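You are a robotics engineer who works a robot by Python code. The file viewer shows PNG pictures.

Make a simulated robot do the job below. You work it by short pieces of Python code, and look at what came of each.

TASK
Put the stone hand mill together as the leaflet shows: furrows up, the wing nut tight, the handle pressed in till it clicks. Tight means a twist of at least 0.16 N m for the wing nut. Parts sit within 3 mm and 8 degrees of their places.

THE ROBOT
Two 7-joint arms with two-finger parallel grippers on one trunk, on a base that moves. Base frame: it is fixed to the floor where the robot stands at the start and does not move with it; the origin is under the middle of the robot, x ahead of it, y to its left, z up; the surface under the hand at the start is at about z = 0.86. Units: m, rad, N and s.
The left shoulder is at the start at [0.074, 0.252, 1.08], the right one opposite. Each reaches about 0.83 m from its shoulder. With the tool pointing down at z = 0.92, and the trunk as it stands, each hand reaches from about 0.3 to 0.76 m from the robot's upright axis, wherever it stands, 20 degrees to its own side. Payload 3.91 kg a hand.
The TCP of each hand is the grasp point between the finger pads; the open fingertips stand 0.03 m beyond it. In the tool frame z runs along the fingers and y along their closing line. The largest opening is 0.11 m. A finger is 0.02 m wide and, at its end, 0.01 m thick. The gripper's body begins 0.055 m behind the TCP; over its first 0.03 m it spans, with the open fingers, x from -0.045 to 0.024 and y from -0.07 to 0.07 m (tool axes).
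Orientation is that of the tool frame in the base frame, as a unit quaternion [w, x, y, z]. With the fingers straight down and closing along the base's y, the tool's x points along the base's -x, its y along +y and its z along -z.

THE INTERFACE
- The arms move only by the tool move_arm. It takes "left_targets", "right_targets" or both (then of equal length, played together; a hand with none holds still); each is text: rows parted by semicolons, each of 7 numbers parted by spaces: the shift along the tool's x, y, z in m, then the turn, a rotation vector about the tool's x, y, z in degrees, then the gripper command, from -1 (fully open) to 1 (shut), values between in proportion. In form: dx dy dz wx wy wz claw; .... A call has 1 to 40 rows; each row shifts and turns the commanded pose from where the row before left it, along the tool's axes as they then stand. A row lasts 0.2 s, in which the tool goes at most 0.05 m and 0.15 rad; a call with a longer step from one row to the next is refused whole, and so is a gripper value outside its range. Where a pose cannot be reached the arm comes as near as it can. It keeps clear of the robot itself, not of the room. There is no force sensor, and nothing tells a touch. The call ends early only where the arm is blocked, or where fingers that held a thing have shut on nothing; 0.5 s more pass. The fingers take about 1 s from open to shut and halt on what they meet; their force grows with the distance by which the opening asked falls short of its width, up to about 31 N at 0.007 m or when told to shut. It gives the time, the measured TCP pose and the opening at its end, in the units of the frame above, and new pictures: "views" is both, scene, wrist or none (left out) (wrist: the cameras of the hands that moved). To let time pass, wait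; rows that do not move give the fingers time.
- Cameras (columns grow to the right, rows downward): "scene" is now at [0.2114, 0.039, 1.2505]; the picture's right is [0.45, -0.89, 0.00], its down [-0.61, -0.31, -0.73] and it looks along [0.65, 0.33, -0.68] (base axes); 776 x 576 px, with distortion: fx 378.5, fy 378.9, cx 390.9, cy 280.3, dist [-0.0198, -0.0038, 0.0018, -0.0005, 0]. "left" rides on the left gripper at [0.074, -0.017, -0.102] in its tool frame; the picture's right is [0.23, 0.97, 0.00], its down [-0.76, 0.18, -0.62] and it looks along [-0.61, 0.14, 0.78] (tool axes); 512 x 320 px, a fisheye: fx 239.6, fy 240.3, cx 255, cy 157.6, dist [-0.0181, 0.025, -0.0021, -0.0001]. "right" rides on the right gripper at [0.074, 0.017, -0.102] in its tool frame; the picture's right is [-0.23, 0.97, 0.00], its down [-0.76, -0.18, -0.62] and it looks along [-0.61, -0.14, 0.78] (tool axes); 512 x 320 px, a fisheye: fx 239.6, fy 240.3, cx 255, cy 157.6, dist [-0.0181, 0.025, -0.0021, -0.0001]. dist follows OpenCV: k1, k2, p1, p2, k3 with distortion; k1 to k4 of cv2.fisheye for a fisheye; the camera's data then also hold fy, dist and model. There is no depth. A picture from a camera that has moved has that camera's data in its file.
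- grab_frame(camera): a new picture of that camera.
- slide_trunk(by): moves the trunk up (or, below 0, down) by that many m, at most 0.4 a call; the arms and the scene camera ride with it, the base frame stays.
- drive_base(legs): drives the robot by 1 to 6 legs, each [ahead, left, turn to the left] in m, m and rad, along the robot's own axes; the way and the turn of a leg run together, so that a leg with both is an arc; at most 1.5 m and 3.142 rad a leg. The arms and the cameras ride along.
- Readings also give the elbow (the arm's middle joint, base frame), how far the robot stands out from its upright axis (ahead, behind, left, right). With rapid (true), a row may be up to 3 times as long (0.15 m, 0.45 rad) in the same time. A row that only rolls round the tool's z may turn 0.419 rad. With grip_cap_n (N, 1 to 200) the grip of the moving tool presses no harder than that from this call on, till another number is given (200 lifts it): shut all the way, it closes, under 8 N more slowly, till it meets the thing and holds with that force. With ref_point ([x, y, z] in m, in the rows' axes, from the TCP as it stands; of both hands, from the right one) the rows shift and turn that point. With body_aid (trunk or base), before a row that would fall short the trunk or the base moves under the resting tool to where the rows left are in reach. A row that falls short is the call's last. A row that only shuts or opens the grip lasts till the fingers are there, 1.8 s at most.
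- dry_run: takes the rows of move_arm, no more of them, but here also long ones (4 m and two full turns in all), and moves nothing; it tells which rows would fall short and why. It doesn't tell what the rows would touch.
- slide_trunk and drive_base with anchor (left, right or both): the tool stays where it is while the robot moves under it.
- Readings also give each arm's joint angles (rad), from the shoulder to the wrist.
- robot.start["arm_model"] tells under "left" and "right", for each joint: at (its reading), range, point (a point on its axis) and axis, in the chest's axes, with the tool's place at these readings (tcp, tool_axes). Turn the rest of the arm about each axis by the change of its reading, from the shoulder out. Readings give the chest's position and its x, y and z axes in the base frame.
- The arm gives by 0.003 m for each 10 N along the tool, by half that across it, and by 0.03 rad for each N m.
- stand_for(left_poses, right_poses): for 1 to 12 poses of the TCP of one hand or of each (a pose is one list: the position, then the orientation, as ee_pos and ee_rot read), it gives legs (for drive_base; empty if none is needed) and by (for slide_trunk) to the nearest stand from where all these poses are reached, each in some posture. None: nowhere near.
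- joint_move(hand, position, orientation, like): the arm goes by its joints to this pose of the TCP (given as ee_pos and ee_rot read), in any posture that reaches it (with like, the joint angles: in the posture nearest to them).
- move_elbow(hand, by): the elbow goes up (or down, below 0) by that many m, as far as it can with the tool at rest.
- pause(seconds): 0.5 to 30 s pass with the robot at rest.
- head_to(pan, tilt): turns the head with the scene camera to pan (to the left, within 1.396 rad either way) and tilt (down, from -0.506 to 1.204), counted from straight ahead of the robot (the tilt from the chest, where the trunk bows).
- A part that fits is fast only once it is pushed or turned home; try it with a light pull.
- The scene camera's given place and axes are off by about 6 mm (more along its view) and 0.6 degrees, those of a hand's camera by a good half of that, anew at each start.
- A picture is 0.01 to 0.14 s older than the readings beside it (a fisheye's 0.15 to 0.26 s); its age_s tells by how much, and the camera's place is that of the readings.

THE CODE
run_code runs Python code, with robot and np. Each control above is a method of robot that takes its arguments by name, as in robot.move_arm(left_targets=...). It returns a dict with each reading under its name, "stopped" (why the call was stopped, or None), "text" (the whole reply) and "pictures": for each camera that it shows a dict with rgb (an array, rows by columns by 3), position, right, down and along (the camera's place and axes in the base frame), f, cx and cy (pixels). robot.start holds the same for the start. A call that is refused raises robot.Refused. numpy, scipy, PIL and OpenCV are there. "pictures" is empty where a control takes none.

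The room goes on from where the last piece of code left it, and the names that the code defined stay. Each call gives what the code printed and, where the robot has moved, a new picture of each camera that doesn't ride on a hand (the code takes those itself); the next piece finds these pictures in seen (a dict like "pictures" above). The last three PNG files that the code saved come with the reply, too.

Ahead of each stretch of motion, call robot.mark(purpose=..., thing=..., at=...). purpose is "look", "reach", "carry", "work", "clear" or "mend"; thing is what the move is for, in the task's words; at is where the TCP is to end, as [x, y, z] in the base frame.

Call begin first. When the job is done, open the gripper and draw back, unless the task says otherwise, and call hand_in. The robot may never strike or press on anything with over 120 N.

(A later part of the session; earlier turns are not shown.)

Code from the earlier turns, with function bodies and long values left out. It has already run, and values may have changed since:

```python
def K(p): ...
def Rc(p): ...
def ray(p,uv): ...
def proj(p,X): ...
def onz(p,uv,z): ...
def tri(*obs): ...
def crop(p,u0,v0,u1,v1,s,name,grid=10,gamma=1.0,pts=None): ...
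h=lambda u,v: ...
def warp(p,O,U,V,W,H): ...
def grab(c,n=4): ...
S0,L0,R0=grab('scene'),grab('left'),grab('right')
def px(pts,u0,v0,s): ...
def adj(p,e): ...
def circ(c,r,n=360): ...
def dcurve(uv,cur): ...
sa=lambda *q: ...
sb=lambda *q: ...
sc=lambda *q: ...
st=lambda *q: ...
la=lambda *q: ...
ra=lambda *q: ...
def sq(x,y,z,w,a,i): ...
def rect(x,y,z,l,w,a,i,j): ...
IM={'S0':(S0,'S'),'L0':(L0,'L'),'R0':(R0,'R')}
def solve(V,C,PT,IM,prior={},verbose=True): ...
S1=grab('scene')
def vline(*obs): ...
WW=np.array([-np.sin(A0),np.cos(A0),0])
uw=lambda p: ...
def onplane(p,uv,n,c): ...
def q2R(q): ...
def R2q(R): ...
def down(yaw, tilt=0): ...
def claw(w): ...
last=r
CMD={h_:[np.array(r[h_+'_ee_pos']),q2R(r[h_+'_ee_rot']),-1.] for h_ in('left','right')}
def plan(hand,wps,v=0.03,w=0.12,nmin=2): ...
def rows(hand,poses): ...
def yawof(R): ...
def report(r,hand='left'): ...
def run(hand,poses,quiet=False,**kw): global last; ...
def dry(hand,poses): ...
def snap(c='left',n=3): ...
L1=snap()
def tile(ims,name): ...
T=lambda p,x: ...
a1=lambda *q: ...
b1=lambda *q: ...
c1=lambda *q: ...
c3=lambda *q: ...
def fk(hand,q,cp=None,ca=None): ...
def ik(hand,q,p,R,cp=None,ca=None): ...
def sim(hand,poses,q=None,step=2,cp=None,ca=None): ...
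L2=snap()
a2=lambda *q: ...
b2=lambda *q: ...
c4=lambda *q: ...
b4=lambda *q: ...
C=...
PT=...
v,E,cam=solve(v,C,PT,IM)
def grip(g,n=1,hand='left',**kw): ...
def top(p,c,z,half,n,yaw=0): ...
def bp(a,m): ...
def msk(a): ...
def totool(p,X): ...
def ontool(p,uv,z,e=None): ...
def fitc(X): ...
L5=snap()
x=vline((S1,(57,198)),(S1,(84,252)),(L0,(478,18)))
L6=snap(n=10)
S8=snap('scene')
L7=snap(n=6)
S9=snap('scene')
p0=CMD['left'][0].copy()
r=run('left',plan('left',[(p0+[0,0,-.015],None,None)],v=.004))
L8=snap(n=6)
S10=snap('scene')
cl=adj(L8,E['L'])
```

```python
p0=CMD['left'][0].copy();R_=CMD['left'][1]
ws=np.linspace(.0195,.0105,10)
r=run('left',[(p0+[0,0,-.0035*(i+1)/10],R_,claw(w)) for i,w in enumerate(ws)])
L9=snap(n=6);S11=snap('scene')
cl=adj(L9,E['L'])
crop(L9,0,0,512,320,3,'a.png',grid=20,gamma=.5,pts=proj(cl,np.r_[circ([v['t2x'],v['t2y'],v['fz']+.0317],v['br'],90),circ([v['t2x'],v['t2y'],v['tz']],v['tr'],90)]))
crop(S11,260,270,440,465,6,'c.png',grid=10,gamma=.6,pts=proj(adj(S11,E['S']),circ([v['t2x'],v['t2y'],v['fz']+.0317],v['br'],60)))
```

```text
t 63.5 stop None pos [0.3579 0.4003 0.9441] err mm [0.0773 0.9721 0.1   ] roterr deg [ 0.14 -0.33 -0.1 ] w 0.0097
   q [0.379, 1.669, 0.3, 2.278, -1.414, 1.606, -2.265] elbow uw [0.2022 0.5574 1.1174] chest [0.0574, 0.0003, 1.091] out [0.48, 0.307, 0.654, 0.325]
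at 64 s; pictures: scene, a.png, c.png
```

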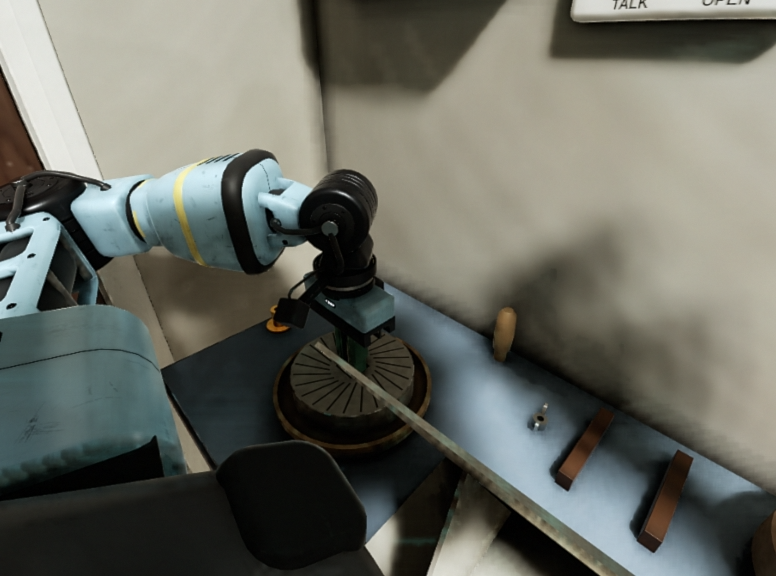

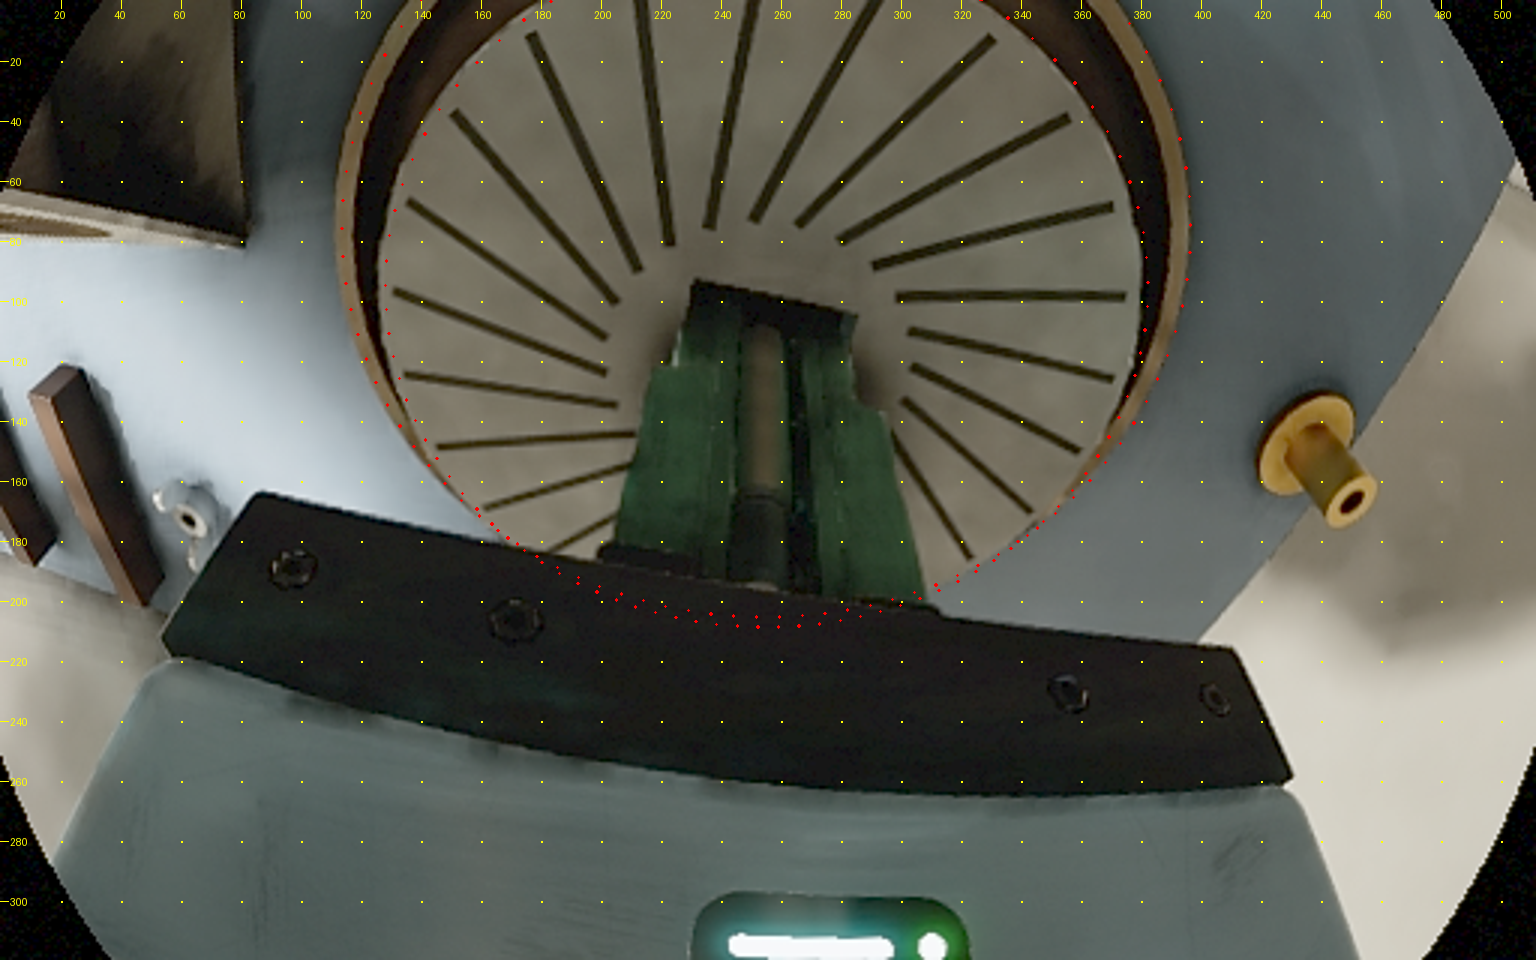

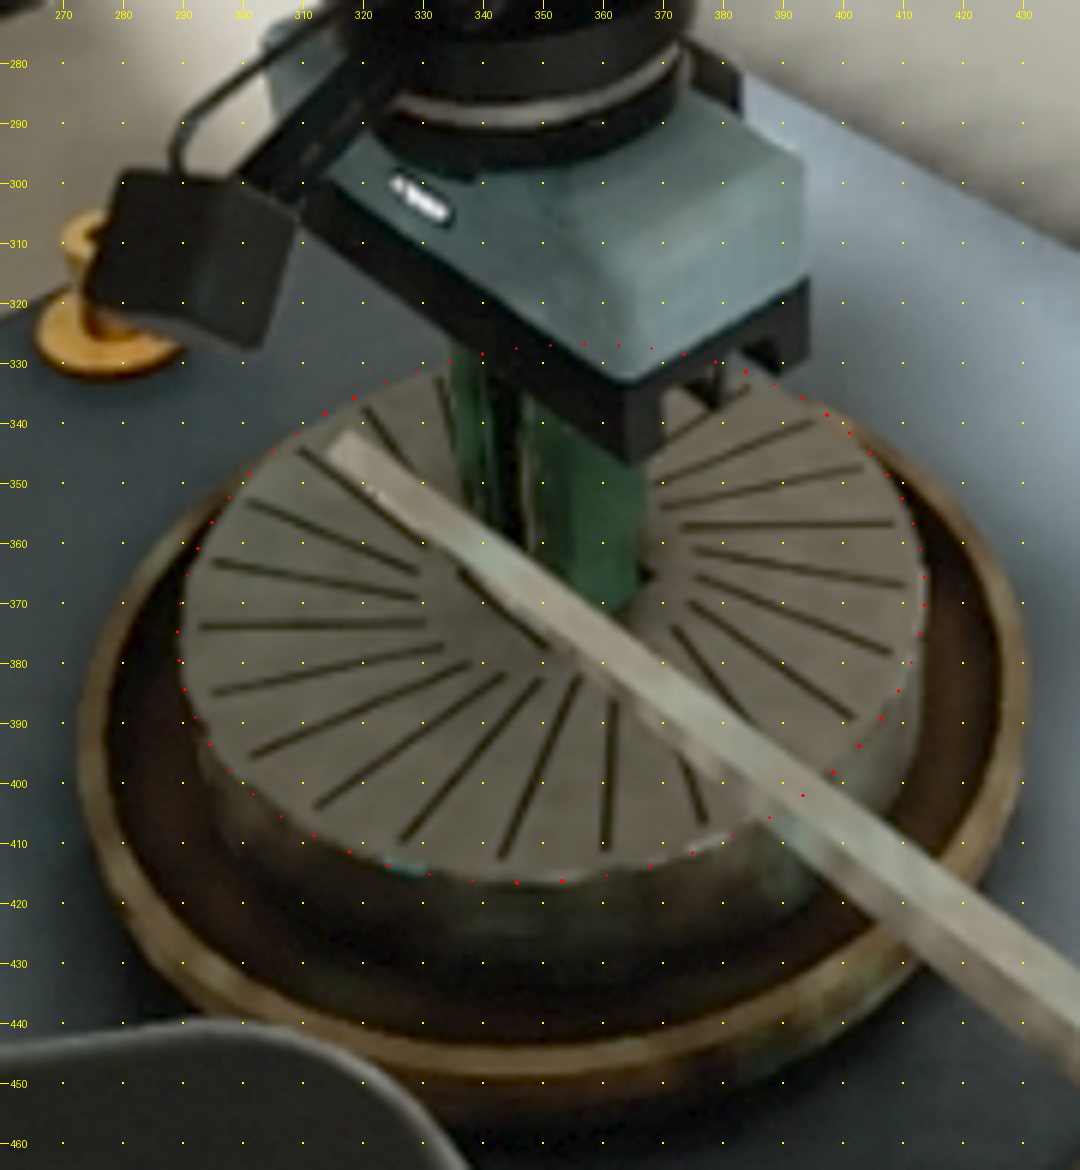

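```python
p0=CMD['left'][0].copy();R_=CMD['left'][1];g0=CMD['left'][2]
robot.mark(purpose='clear',thing='bed stone',at=[p0[0],p0[1],1.025])
zs=[.003,.008,.015,.025,.038,.052,.066,.076,.081]
r=run('left',[(p0+[0,0,z],R_,g0 if i<3 else claw(.046)) for i,z in enumerate(zs)])
L10=snap(n=6);S12=snap('scene')
cl=adj(L10,E['L'])
crop(L10,0,0,512,320,3,'a.png',grid=20,gamma=.6,pts=proj(cl,np.r_[circ([v['t2x'],v['t2y'],v['fz']+.0317],v['br'],90),circ([v['t2x'],v['t2y'],v['tz']],v['tr'],90)]))
tile([crop(L10,230,50,285,120,14,None,gamma=.6),crop(L10,230,50,285,120,14,None,gamma=.6,pts=proj(cl,np.r_[circ([v['t2x'],v['t2y'],v['sz']],.004,24),circ([v['t2x'],v['t2y'],v['shz']],.005,24)]))],'b.png')
```

```text
t 65.7 stop None pos [0.3564 0.3997 1.0259] err mm [-1.4227  0.3721  0.9   ] roterr deg [ 0.23  0.02 -0.22] w 0.0461
   q [0.469, 1.799, 0.405, 2.196, -1.196, 1.698, -2.295] elbow uw [0.1995 0.5485 1.1697] chest [0.0575, 0.0005, 1.0919] out [0.48, 0.307, 0.649, 0.325]
at 66 s; pictures: scene, a.png, b.png
```

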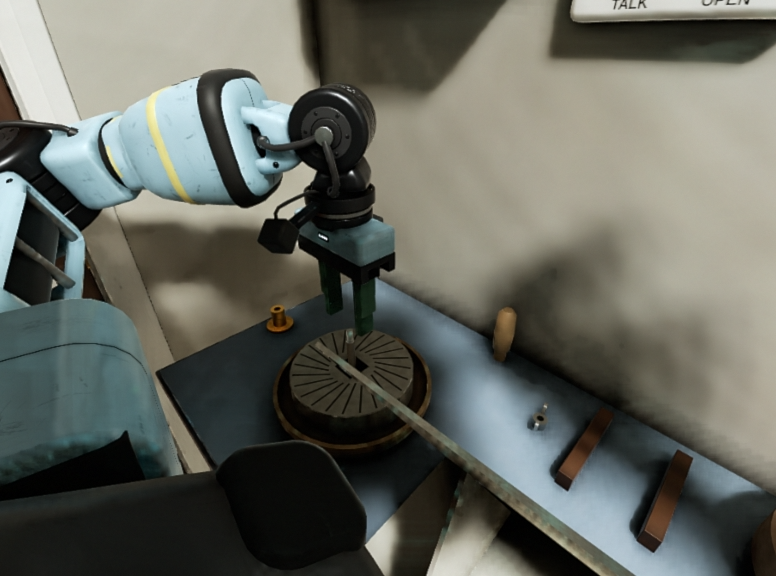

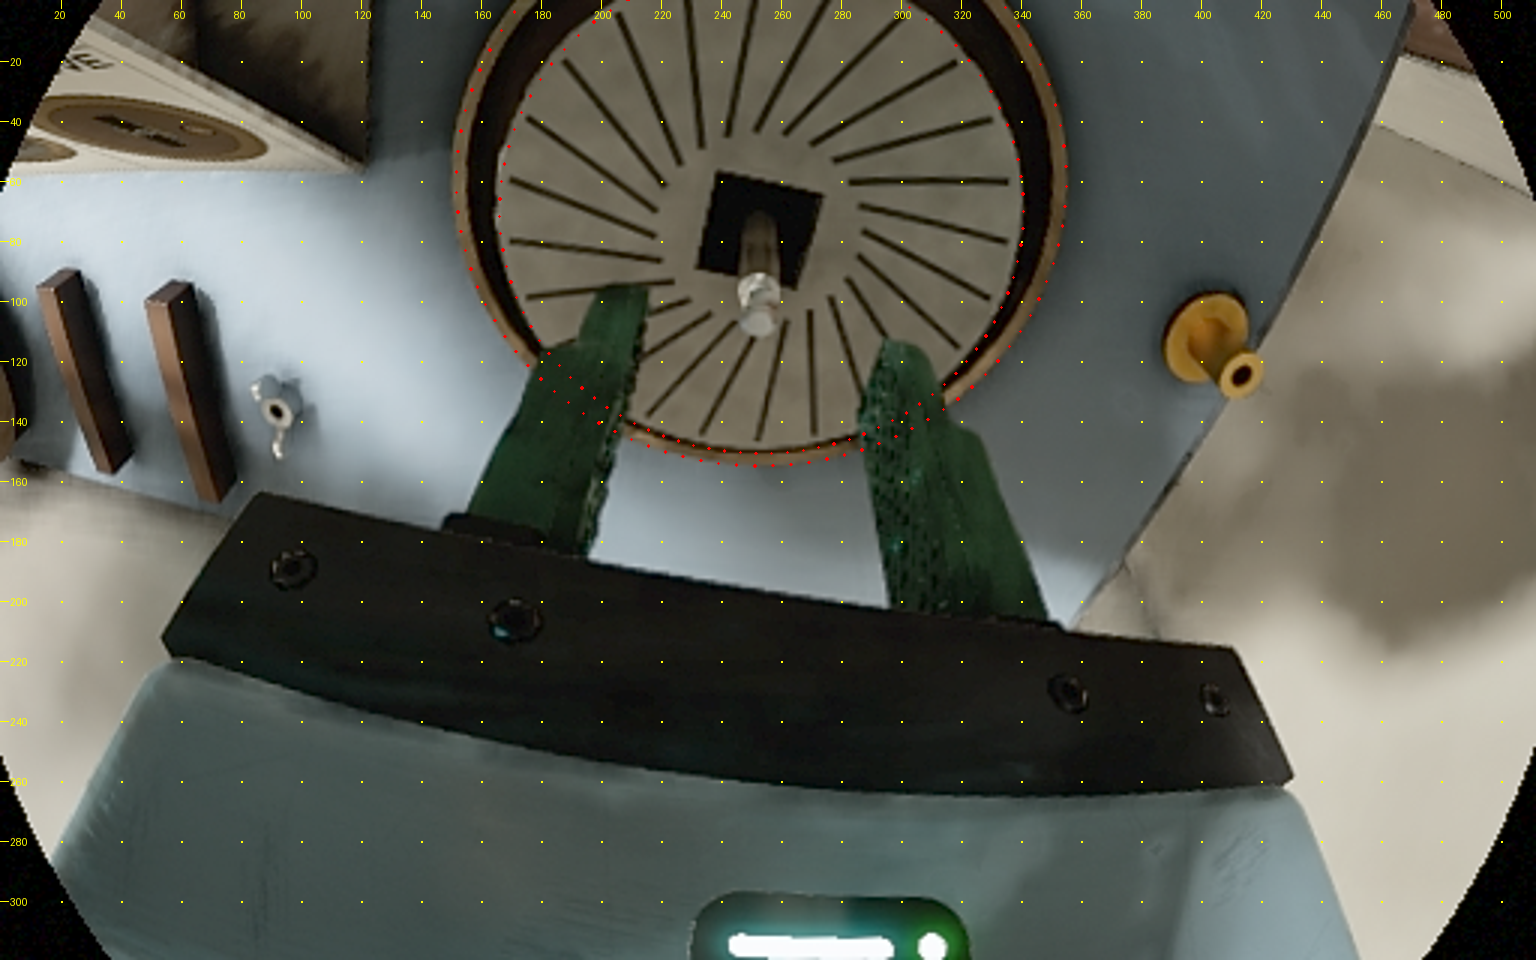

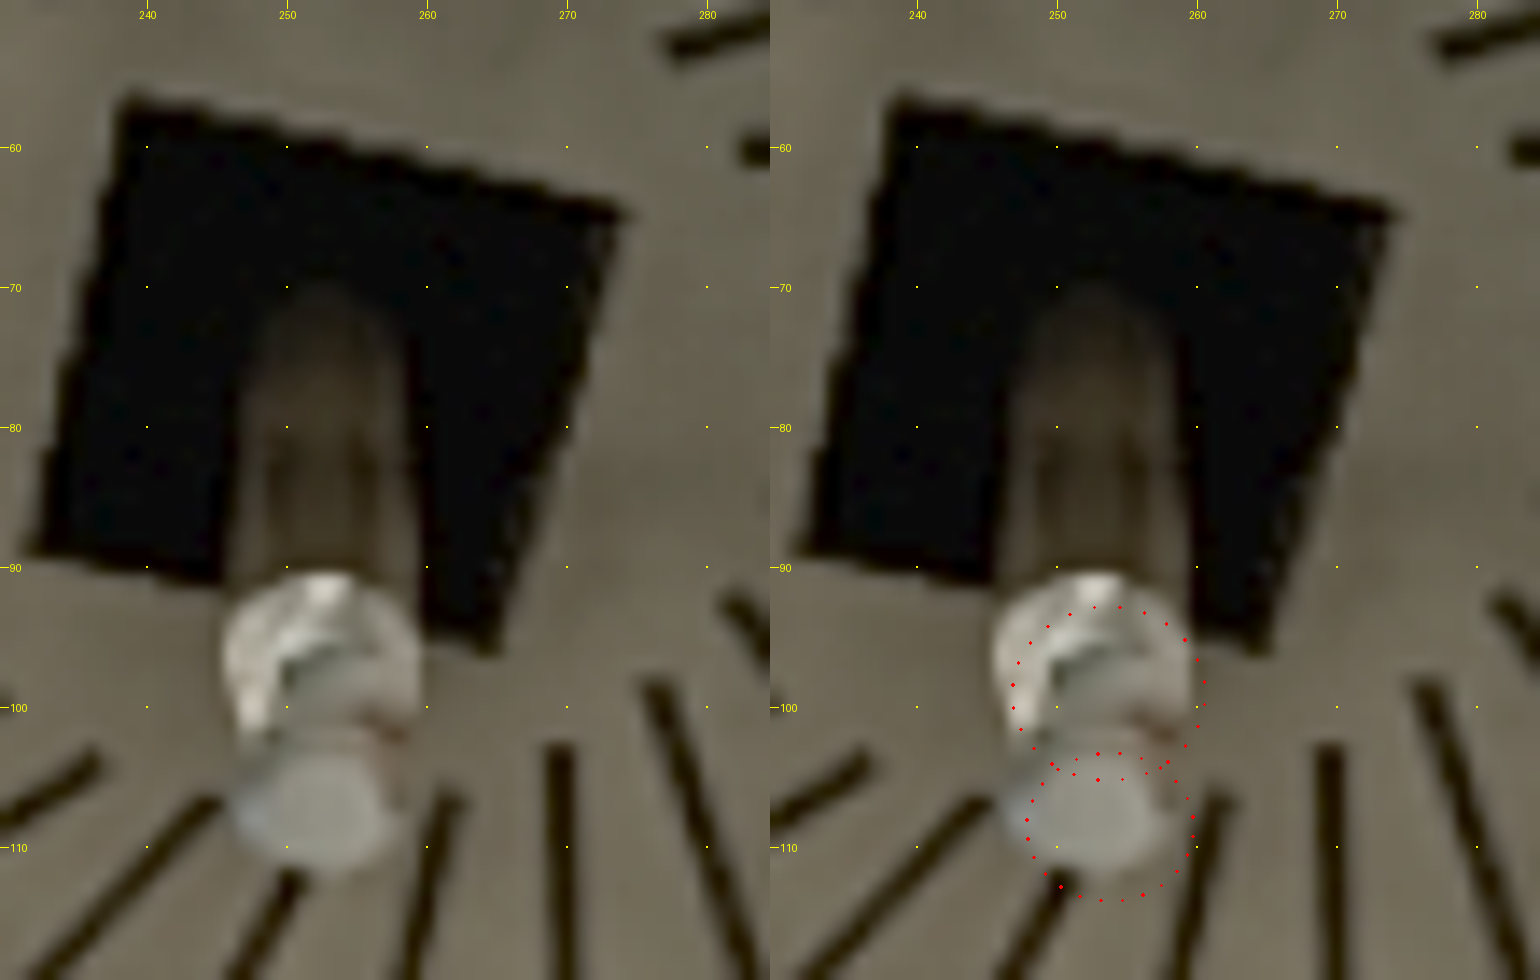

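```python
IM.update(L10=(L10,'L'),L9=(L9,'L'))
b10=lambda *q:px(q,230,50,14)
v.update(t3x=.358,t3y=.4006,b3x=.358,b3y=.4006,b3a=.146)
bt=lambda v:v['fz']+v['bz']-v['zt']
C+=[('L10',lambda v:([v['t3x'],v['t3y'],v['tz']],v['tr']),a2((497,3),(462,90),(452,170),(465,265),(520,358),(660,449),(760,466),(850,450),(975,375),(1040,280),(1066,160),(1052,70),(1020,3))),
('L10',lambda v:([v['b3x'],v['b3y'],bt(v)],v['br']),a2((590,3),(520,105),(496,210),(510,295),(940,5),(1000,95),(1023,190),(1005,290))),
]
PT+=[('L10',lambda v:[sq(v['b3x'],v['b3y'],bt(v),v['hw'],v['b3a'],i) for i in (2,1,0,3)],b10((118,88),(630,207),(497,660),(25,556))),
('L10',lambda v:[[v['t3x'],v['t3y'],v['sz']]],b10((320,812))),
('L10',lambda v:[[v['ux'],v['uy'],v['uz']],[v['nx'],v['ny'],v['nz']]],a2((1242,375),(276,411))),
('L9',lambda v:[[v['ux'],v['uy'],v['uz']],[v['nx'],v['ny'],v['nz']]],a2((1351,501),(189,521))),
('L9',lambda v:[sq(v['b3x'],v['b3y'],bt(v),v['hw'],v['b3a'],i) for i in (2,1)],a2((694,279),(859,315))),
('L10',lambda v:T(L10,[[v['fx'],-.023,.03],[v['fx'],.023,.03]]),a2((648,287),(886,338))),
]
v,E,cam=solve(v,C,PT,IM)
ub=np.array([v['ux'],v['uy'],0])
robot.mark(purpose='reach',thing='brass bush',at=[v['ux'],v['uy'],.911])
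r=run('left',plan('left',[([.345,.50,1.022],None,None),(ub+[0,-.012,.975],None,None),(ub+[.0005,-.0003,.95],None,None)]))
L11=snap();S13=snap('scene');cl=adj(L11,E['L'])
crop(L11,0,0,512,320,3,'a.png',grid=20,gamma=.7)
crop(L11,205,35,305,135,10,'b.png',gamma=.7,pts=proj(cl,np.r_[circ([v['ux'],v['uy'],v['uz']],v['ur'],30),circ([v['ux'],v['uy'],v['zt']+.003],v['uf'],40)]))
```

```text
zt=0.8685(0.7), bx=0.4849(0.4), by=0.5961(0.5), bz=0.9003(0.6), br=0.0804(0.2), hw=0.0316(0.2), ha=0.5084(10.6), tx=0.4110(0.4), ty=0.3746(0.3), tz=0.8954(0.7), tr=0.1042(0.2), sz=0.9794(0.6), shz=0.9636(0.7), ow=0.0287(0.2), oa=0.1719(9.5), oz=0.9111(0.7), fz=0.8873(0.7), rx=0.5582(3.2), ry=-0.0637(1.4), rz=0.9315(3.1), rb=0.8973(3.5), rr=0.0794(0.8), er=0.0272(0.3), yz=0.9386(3.1), yl=0.0983(1.2), yw=0.0236(0.5), ya=0.1393(5.1), kx=0.5622(4.1), ky=-0.1174(2.2), kz=0.9510(3.8), kr=0.0134(0.3), ki=0.0090(0.3), ux=0.3332(0.4), uy=0.6040(0.7), uz=0.9029(0.7), ur=0.0113(0.2), uf=0.0225(0.2), hx=0.5741(1.0), hy=0.3301(0.7), hz=0.9585(1.1), nx=0.5182(0.9), ny=0.2198(0.6), nz=0.8814(1.0), fx=0.0089(0.2), t2x=0.3585(0.5), t2y=0.4014(0.5), o2a=0.1478(22.7), t3x=0.3578(0.6), t3y=0.4000(0.4), b3x=0.3583(0.5), b3y=0.4002(0.3), b3a=0.1466(8.6)
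{'S': array([-0.0017, -0.0027, -0.0021, -0.0025,  0.0038,  0.0018]), 'L': array([-0.0006,  0.0027,  0.0073, -0.0005,  0.0091, -0.0034]), 'R': array([ 0.0009,  0.0035,  0.0019, -0.0036,  0.002 ,  0.0027])}
[0.44, 0.22, 0.43, 0.38, 0.5, 0.5, 0.51, 0.49, 0.08, 0.64, 0.55, 0.31, 0.32, 0.28, 0.36, 0.33, 0.81, 0.53, 0.35, 0.21, 0.26, 0.89, 0.25, 0.46, 1.36, 1.89, 0.3, 0.28, 0.1, 0.34, 0.17, 0.19, 0.56, 0.29, 0.29, 0.22, 0.48, 0.46, 0.37, 0.25, 0.57, 0.9, 0.12, 0.53, 0.43, 0.72, 0.34, 1.41, 1.25, 0.38, 0.31, 0.96, 0.25, 0.28, 0.29, 0.79]
t 68.6 stop None pos [0.3337 0.6056 0.9493] err mm [ 0.014   1.9171 -0.7   ] roterr deg [0.   0.   0.24] w 0.0461
   q [-0.463, 1.342, 1.302, 1.815, -1.623, 1.876, -2.965] elbow uw [0.1323 0.5683 1.051 ] chest [0.057, -0.0001, 1.0892] out [0.48, 0.308, 0.664, 0.325]
at 69 s; pictures: scene, a.png, b.png
```

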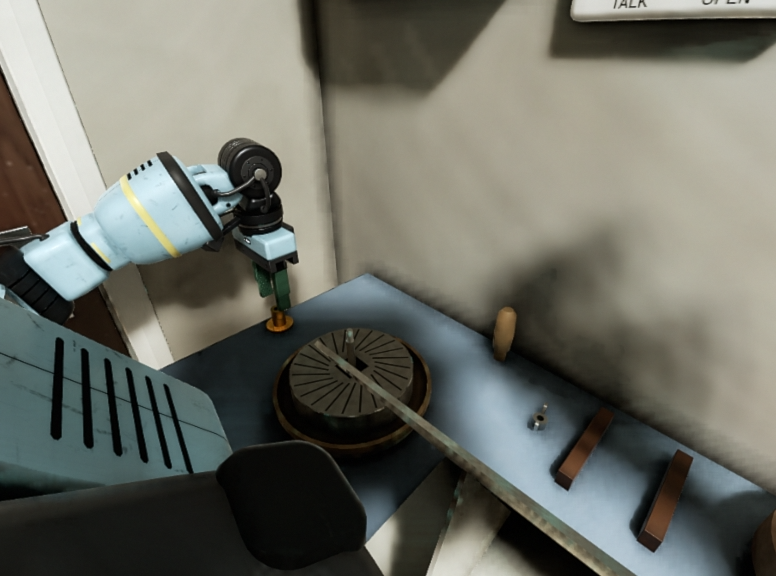

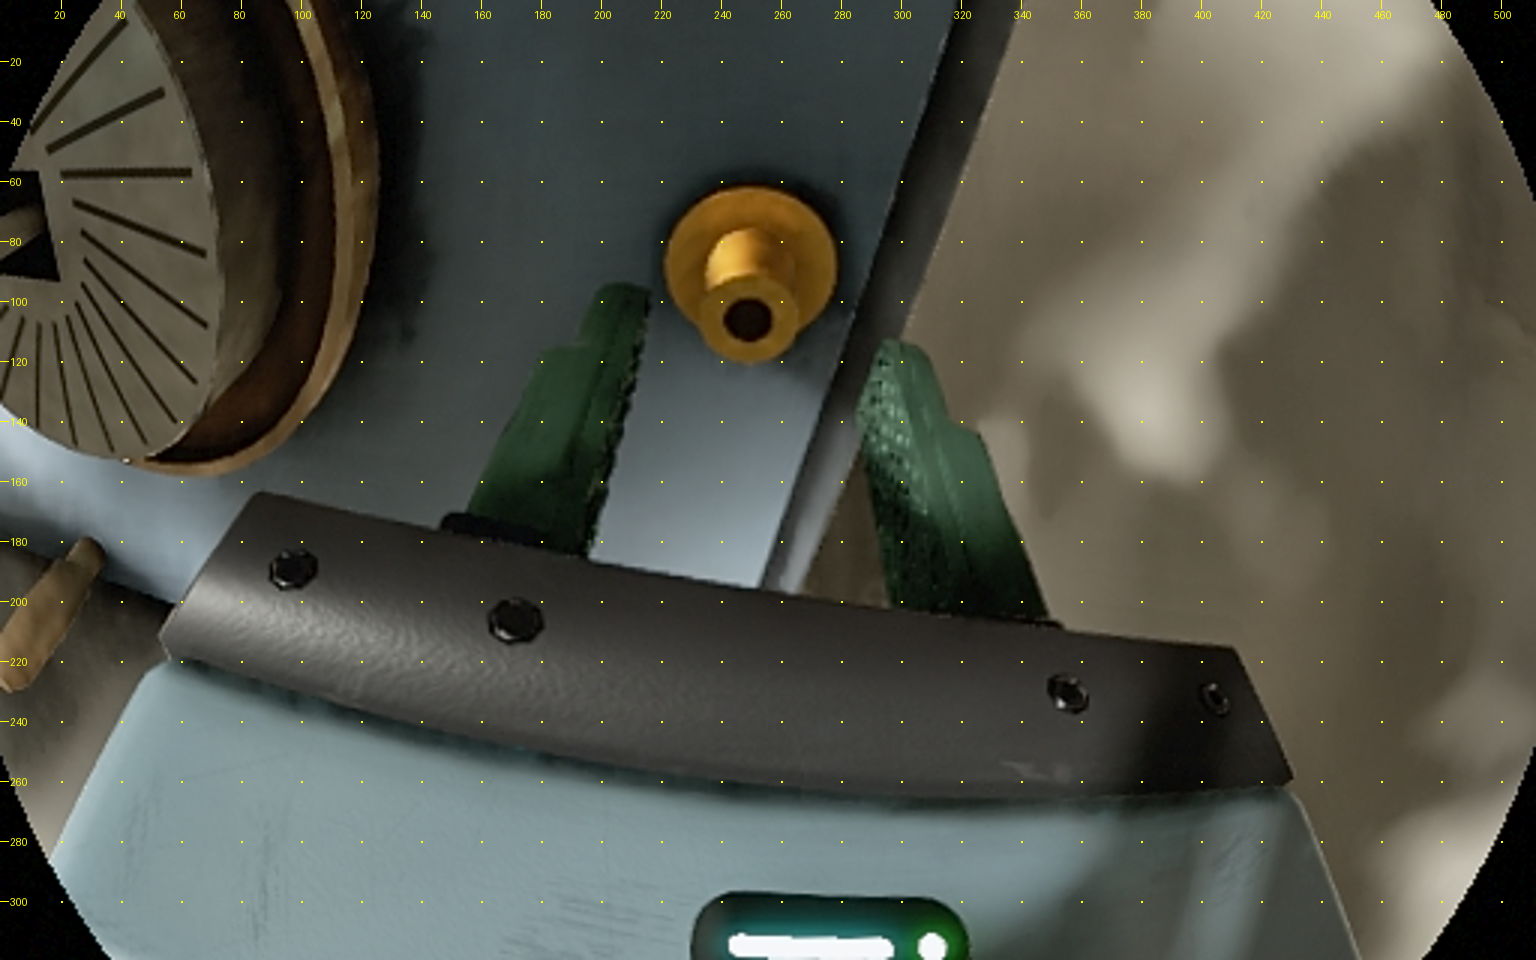

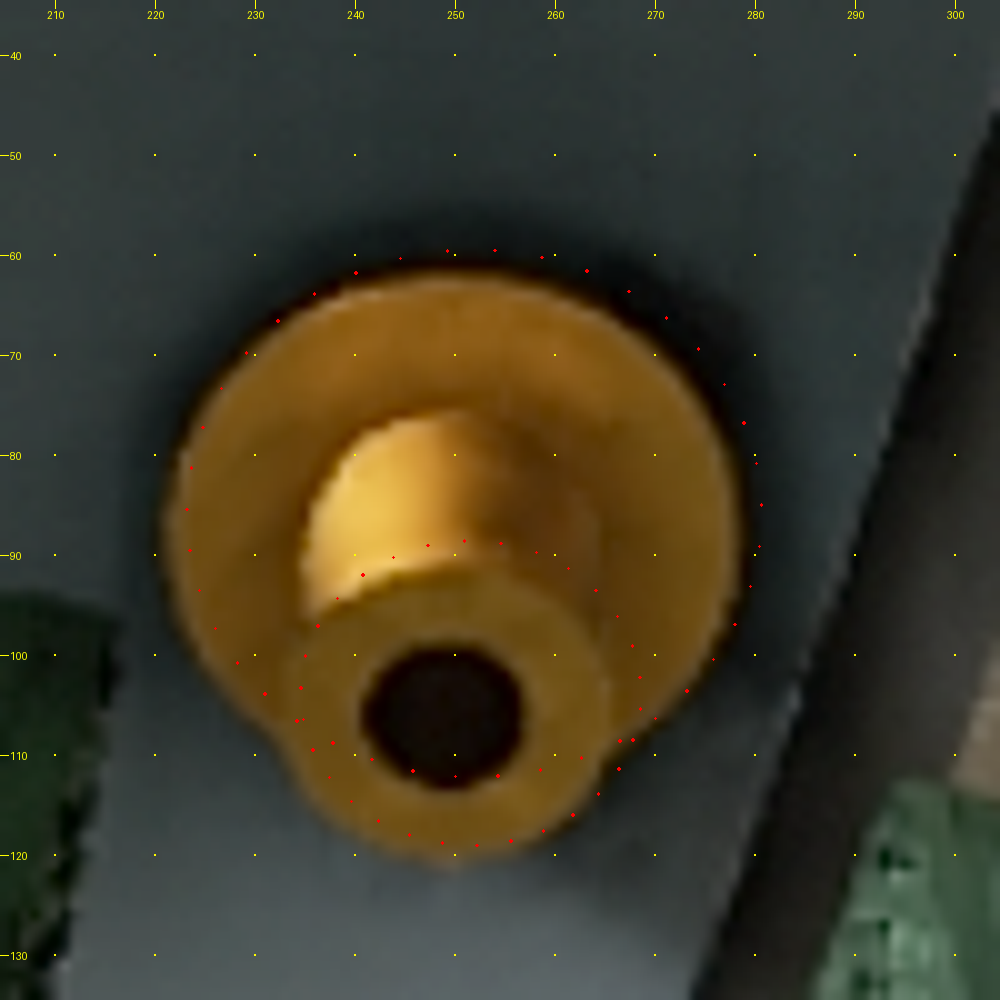

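```python
tile([crop(S13,0,170,130,340,6,None,gamma=.6),crop(S1,0,170,130,300,6,None,gamma=.7)],'a.png')
print('knob',uw(onplane(S1,(62,240),WW,.70)), proj(S13,onplane(S1,(62,240),WW,.70)))
print(np.array([uw(x) for x in fk('left',last['left_joint angles'])[0]]))
bc=onz(cl,(248.8,106.1),v['uz']);print(bc,onz(cl,(249.6,88.5),v['zt']+.003))
```

```text
knob [0.162  0.7    1.0174] [ 32.4836 270.6848]
[[0.1025 0.1676 1.0789]
 [0.1138 0.2366 1.0789]
 [0.1106 0.3356 1.0667]
 [0.1319 0.5687 1.0468]
 [0.2301 0.5808 1.0747]
 [0.426  0.5437 1.1372]
 [0.4259 0.5437 1.0822]
 [0.4256 0.5437 0.9471]]
[0.3352 0.6028 0.9029] [0.3351 0.6028 0.8715]
at 69 s; pictures: a.png
```

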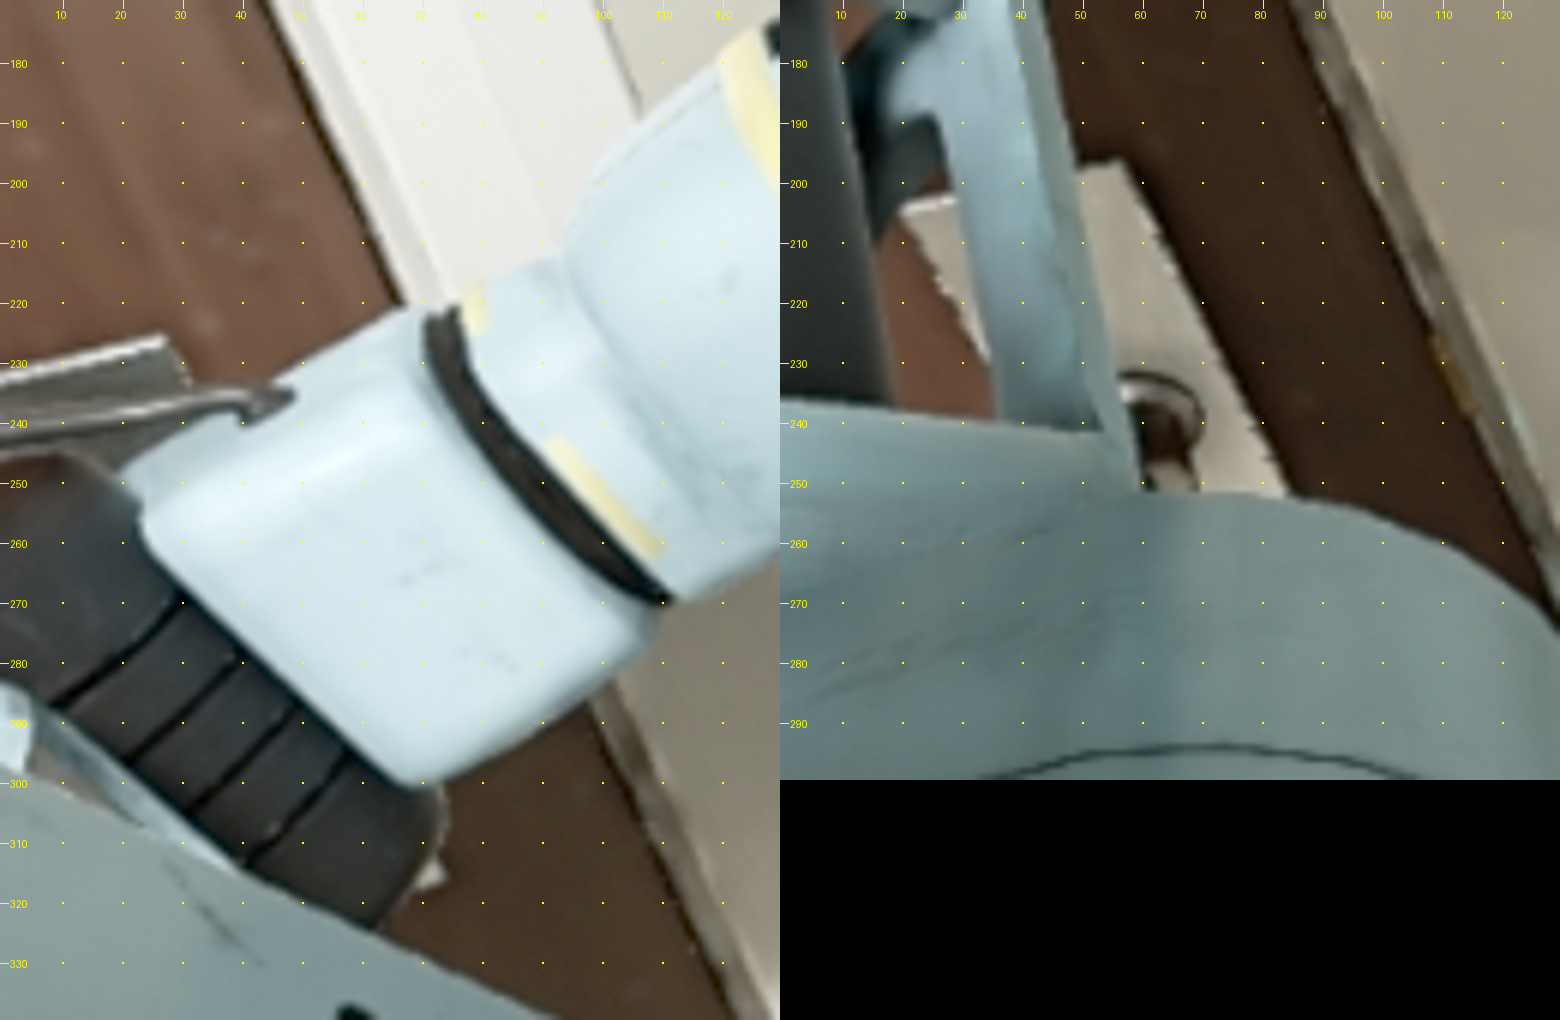

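```python
robot.mark(purpose='reach',thing='brass bush',at=[bc[0],bc[1],.911])
r=run('left',plan('left',[([bc[0],bc[1]-.001,.947],down(.80),None)],w=.14))
r=robot.move_elbow(hand='left',by=float(1.20-r['left_elbow'][2]));last=r;report(r)
L12=snap();S14=snap('scene');cl=adj(L12,E['L'])
crop(L12,0,0,512,320,3,'a.png',grid=20,gamma=.7)
crop(L12,205,35,305,135,10,'b.png',gamma=.7,pts=proj(cl,np.r_[circ(bc,v['ur'],30),circ([bc[0],bc[1],v['zt']+.003],v['uf'],40)]))
```

```text
t 70.2 stop None pos [0.3347 0.6017 0.9461] err mm [-0.4542 -0.0779 -0.9   ] roterr deg [0.17 0.19 0.06] w 0.0461
   q [-0.504, 1.347, 1.323, 1.826, -1.614, 1.857, -2.299] elbow uw [0.1339 0.5671 1.052 ] chest [0.057, -0.0001, 1.0892] out [0.48, 0.308, 0.661, 0.325]
t 71.9 stop None pos [0.3349 0.602  0.9466] err mm [-0.2542  0.2221 -0.4   ] roterr deg [0.06 0.15 0.06] w 0.0461
   q [-1.157, 1.347, 1.845, 1.824, -1.506, 1.705, -2.304] elbow uw [0.1229 0.5701 1.0922] chest [0.057, 0.0001, 1.0897] out [0.479, 0.308, 0.661, 0.325]
at 72 s; pictures: scene, a.png, b.png
```

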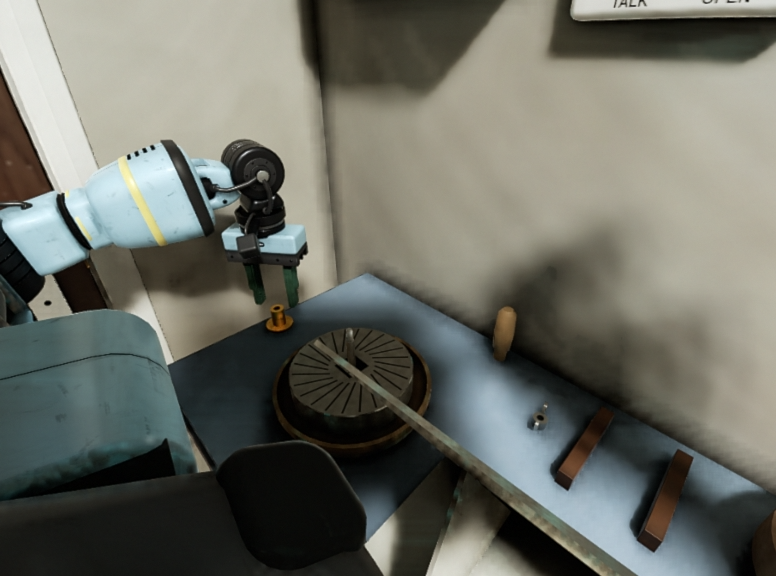

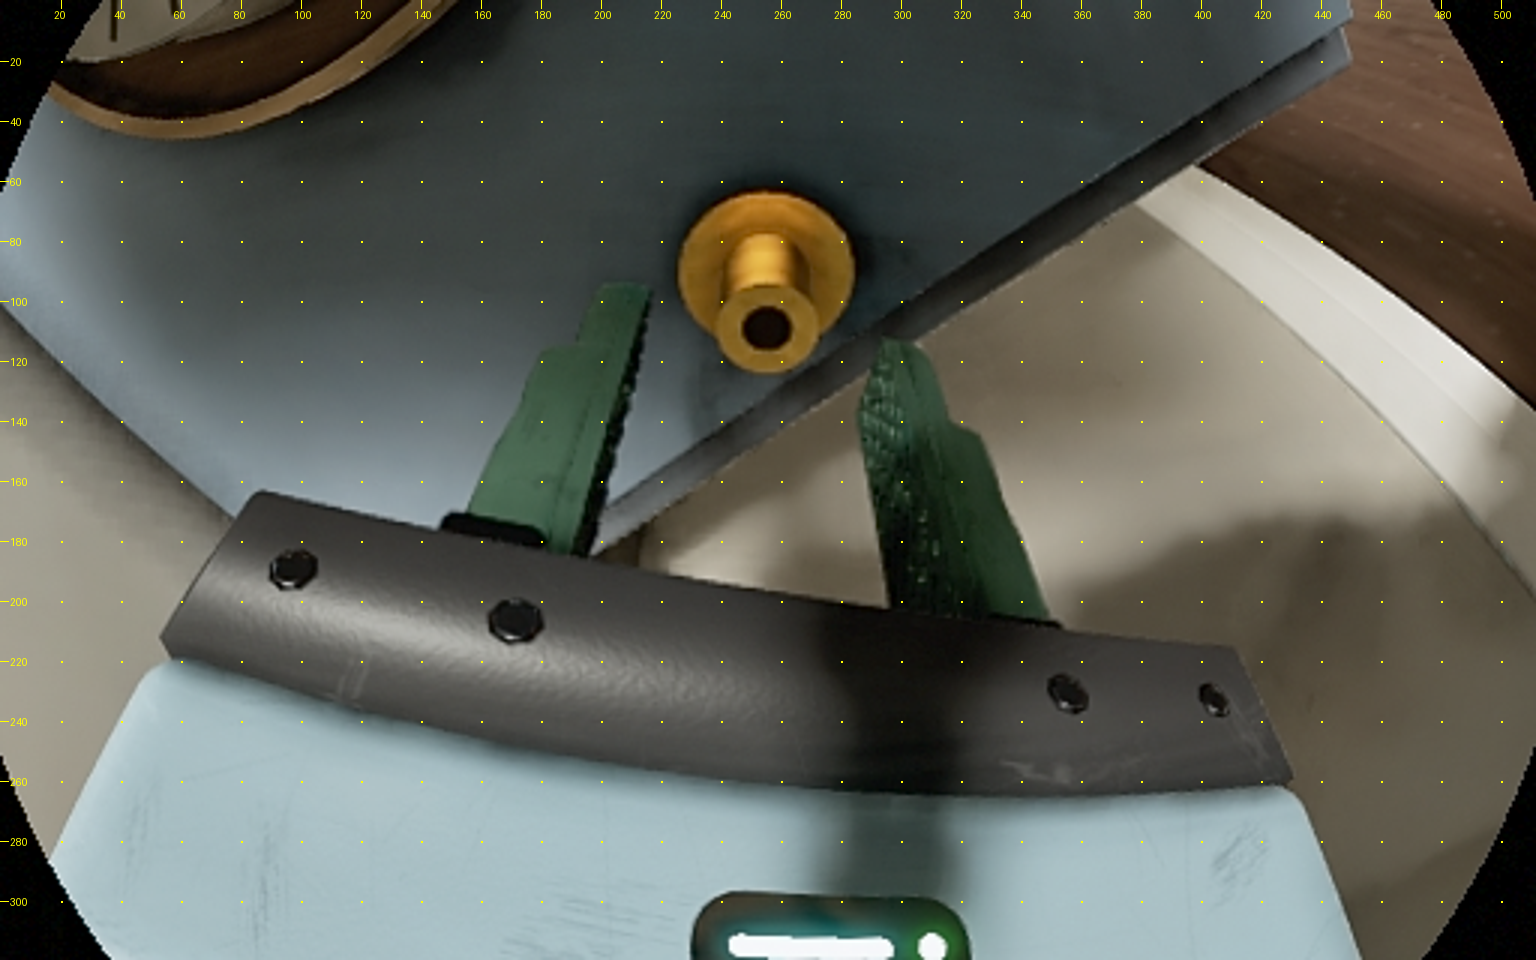

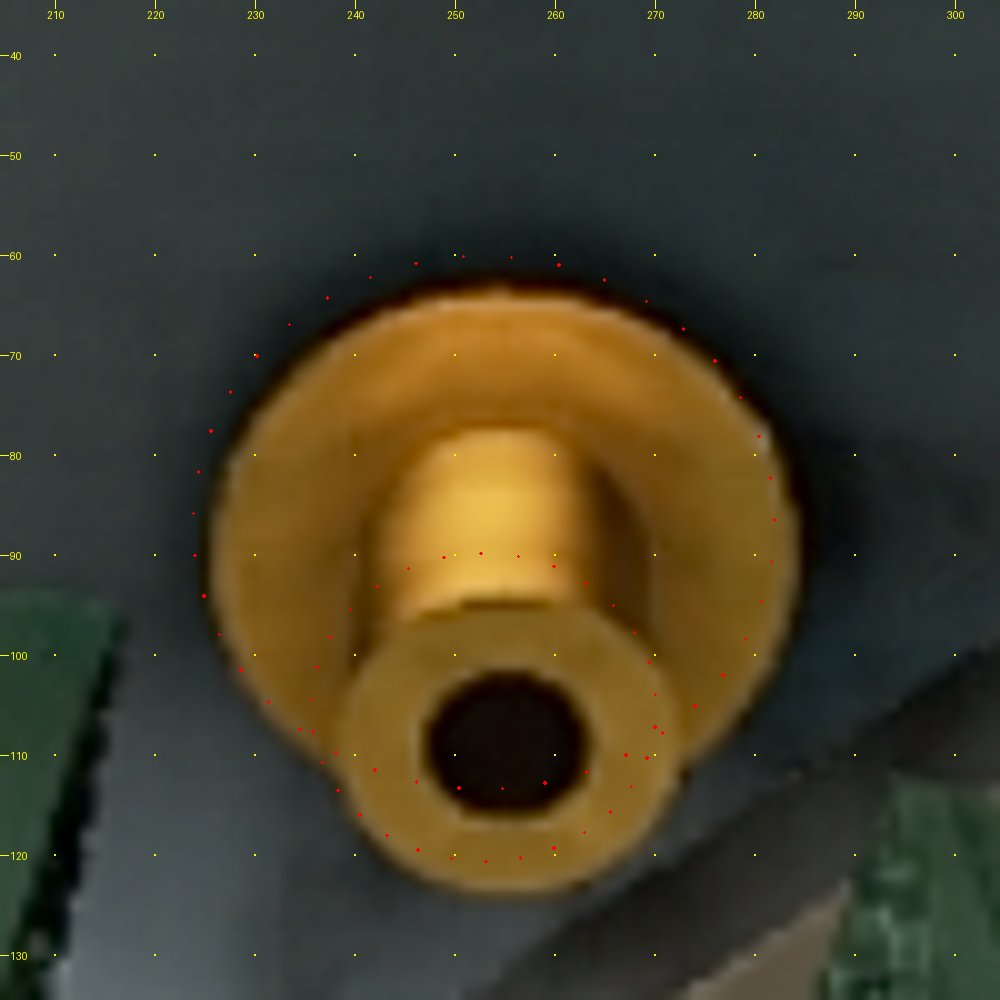

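```python
L12b=snap(n=1);print(L12['age_s'],L12b['age_s'],L12['position'],L12b['position'])
def dark(p,uv,r=10,thr=.5):
    g=p['rgb'].astype(float).sum(2);u,v_=uv
    for _ in range(3):
        yy,xx=np.mgrid[:g.shape[0],:g.shape[1]];d=np.hypot(xx-u,yy-v_)
        hi=np.median(g[(d>r)&(d<r+1.5)]);lo=np.median(g[d<r*.3]);w=np.clip((hi-g)/(hi-lo)*2-.5,0,1)*(d<r)
        u,v_=(w*xx).sum()/w.sum(),(w*yy).sum()/w.sum()
    return np.array([u,v_]),np.sqrt(w.sum()/np.pi)
print(dark(L11,(249,106),11),dark(L12,(255,109),11),dark(L12b,(255,109),11))
for i in range(3):
    rr=robot.grab_frame(camera='left');print(rr['text'][:80].replace('\n',' '),dark(rr['pictures']['left'],(255,109),11))
for p in (L0,L1,L2,L10,L11,L12,L12b): print(totool(p,p['position']),p['R'].inv().apply(p['along']))
print(onz(adj(L12b,E['L']),dark(L12b,(255,109),11)[0],v['uz']),bc)
print(fk('left',last['left_joint angles'])[0][-1],last['left_ee_pos'])
S14b=snap('scene')
tile([crop(p,240,270,310,345,10,None,gamma=.6,pts=proj(adj(p,E['S']),np.r_[T(p,[[a,b,.03] for a in(-.009,.009) for b in(-.032,-.023,.023,.032)]),[bc]])) for p in (S13,S14b)],'a.png')
```

```text
0.197 0.197 [0.2954 0.5375 1.0487] [0.2954 0.5375 1.0487]
(array([249.0103, 106.0781]), np.float64(7.876424144809568)) (array([255.2247, 109.0125]), np.float64(7.999821174426258)) (array([255.2202, 109.0153]), np.float64(7.995372861923399))
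taken (array([255.2236, 109.0111]), np.float64(8.004432834493542))
taken (array([255.2238, 109.0109]), np.float64(7.988812939345246))
taken (array([255.219, 109.014]), np.float64(7.995924854703084))
[ 0.0751 -0.0172 -0.1014] [-0.6063  0.1443  0.7821]
[ 0.0751 -0.0153 -0.1011] [-0.607   0.1409  0.7821]
[ 0.0744 -0.0163 -0.1022] [-0.6067  0.1401  0.7824]
[ 0.0749 -0.0165 -0.1004] [-0.6069  0.1418  0.7819]
[ 0.0756 -0.0174 -0.102 ] [-0.6062  0.1419  0.7826]
[ 0.0739 -0.0163 -0.1021] [-0.6076  0.1404  0.7817]
[ 0.0739 -0.0163 -0.1021] [-0.6076  0.1404  0.7817]
[0.3351 0.6057 0.9029] [0.3352 0.6028 0.9029]
[0.335  0.6015 0.9466] [0.3349, 0.602, 0.9466]
at 72 s; pictures: a.png
```

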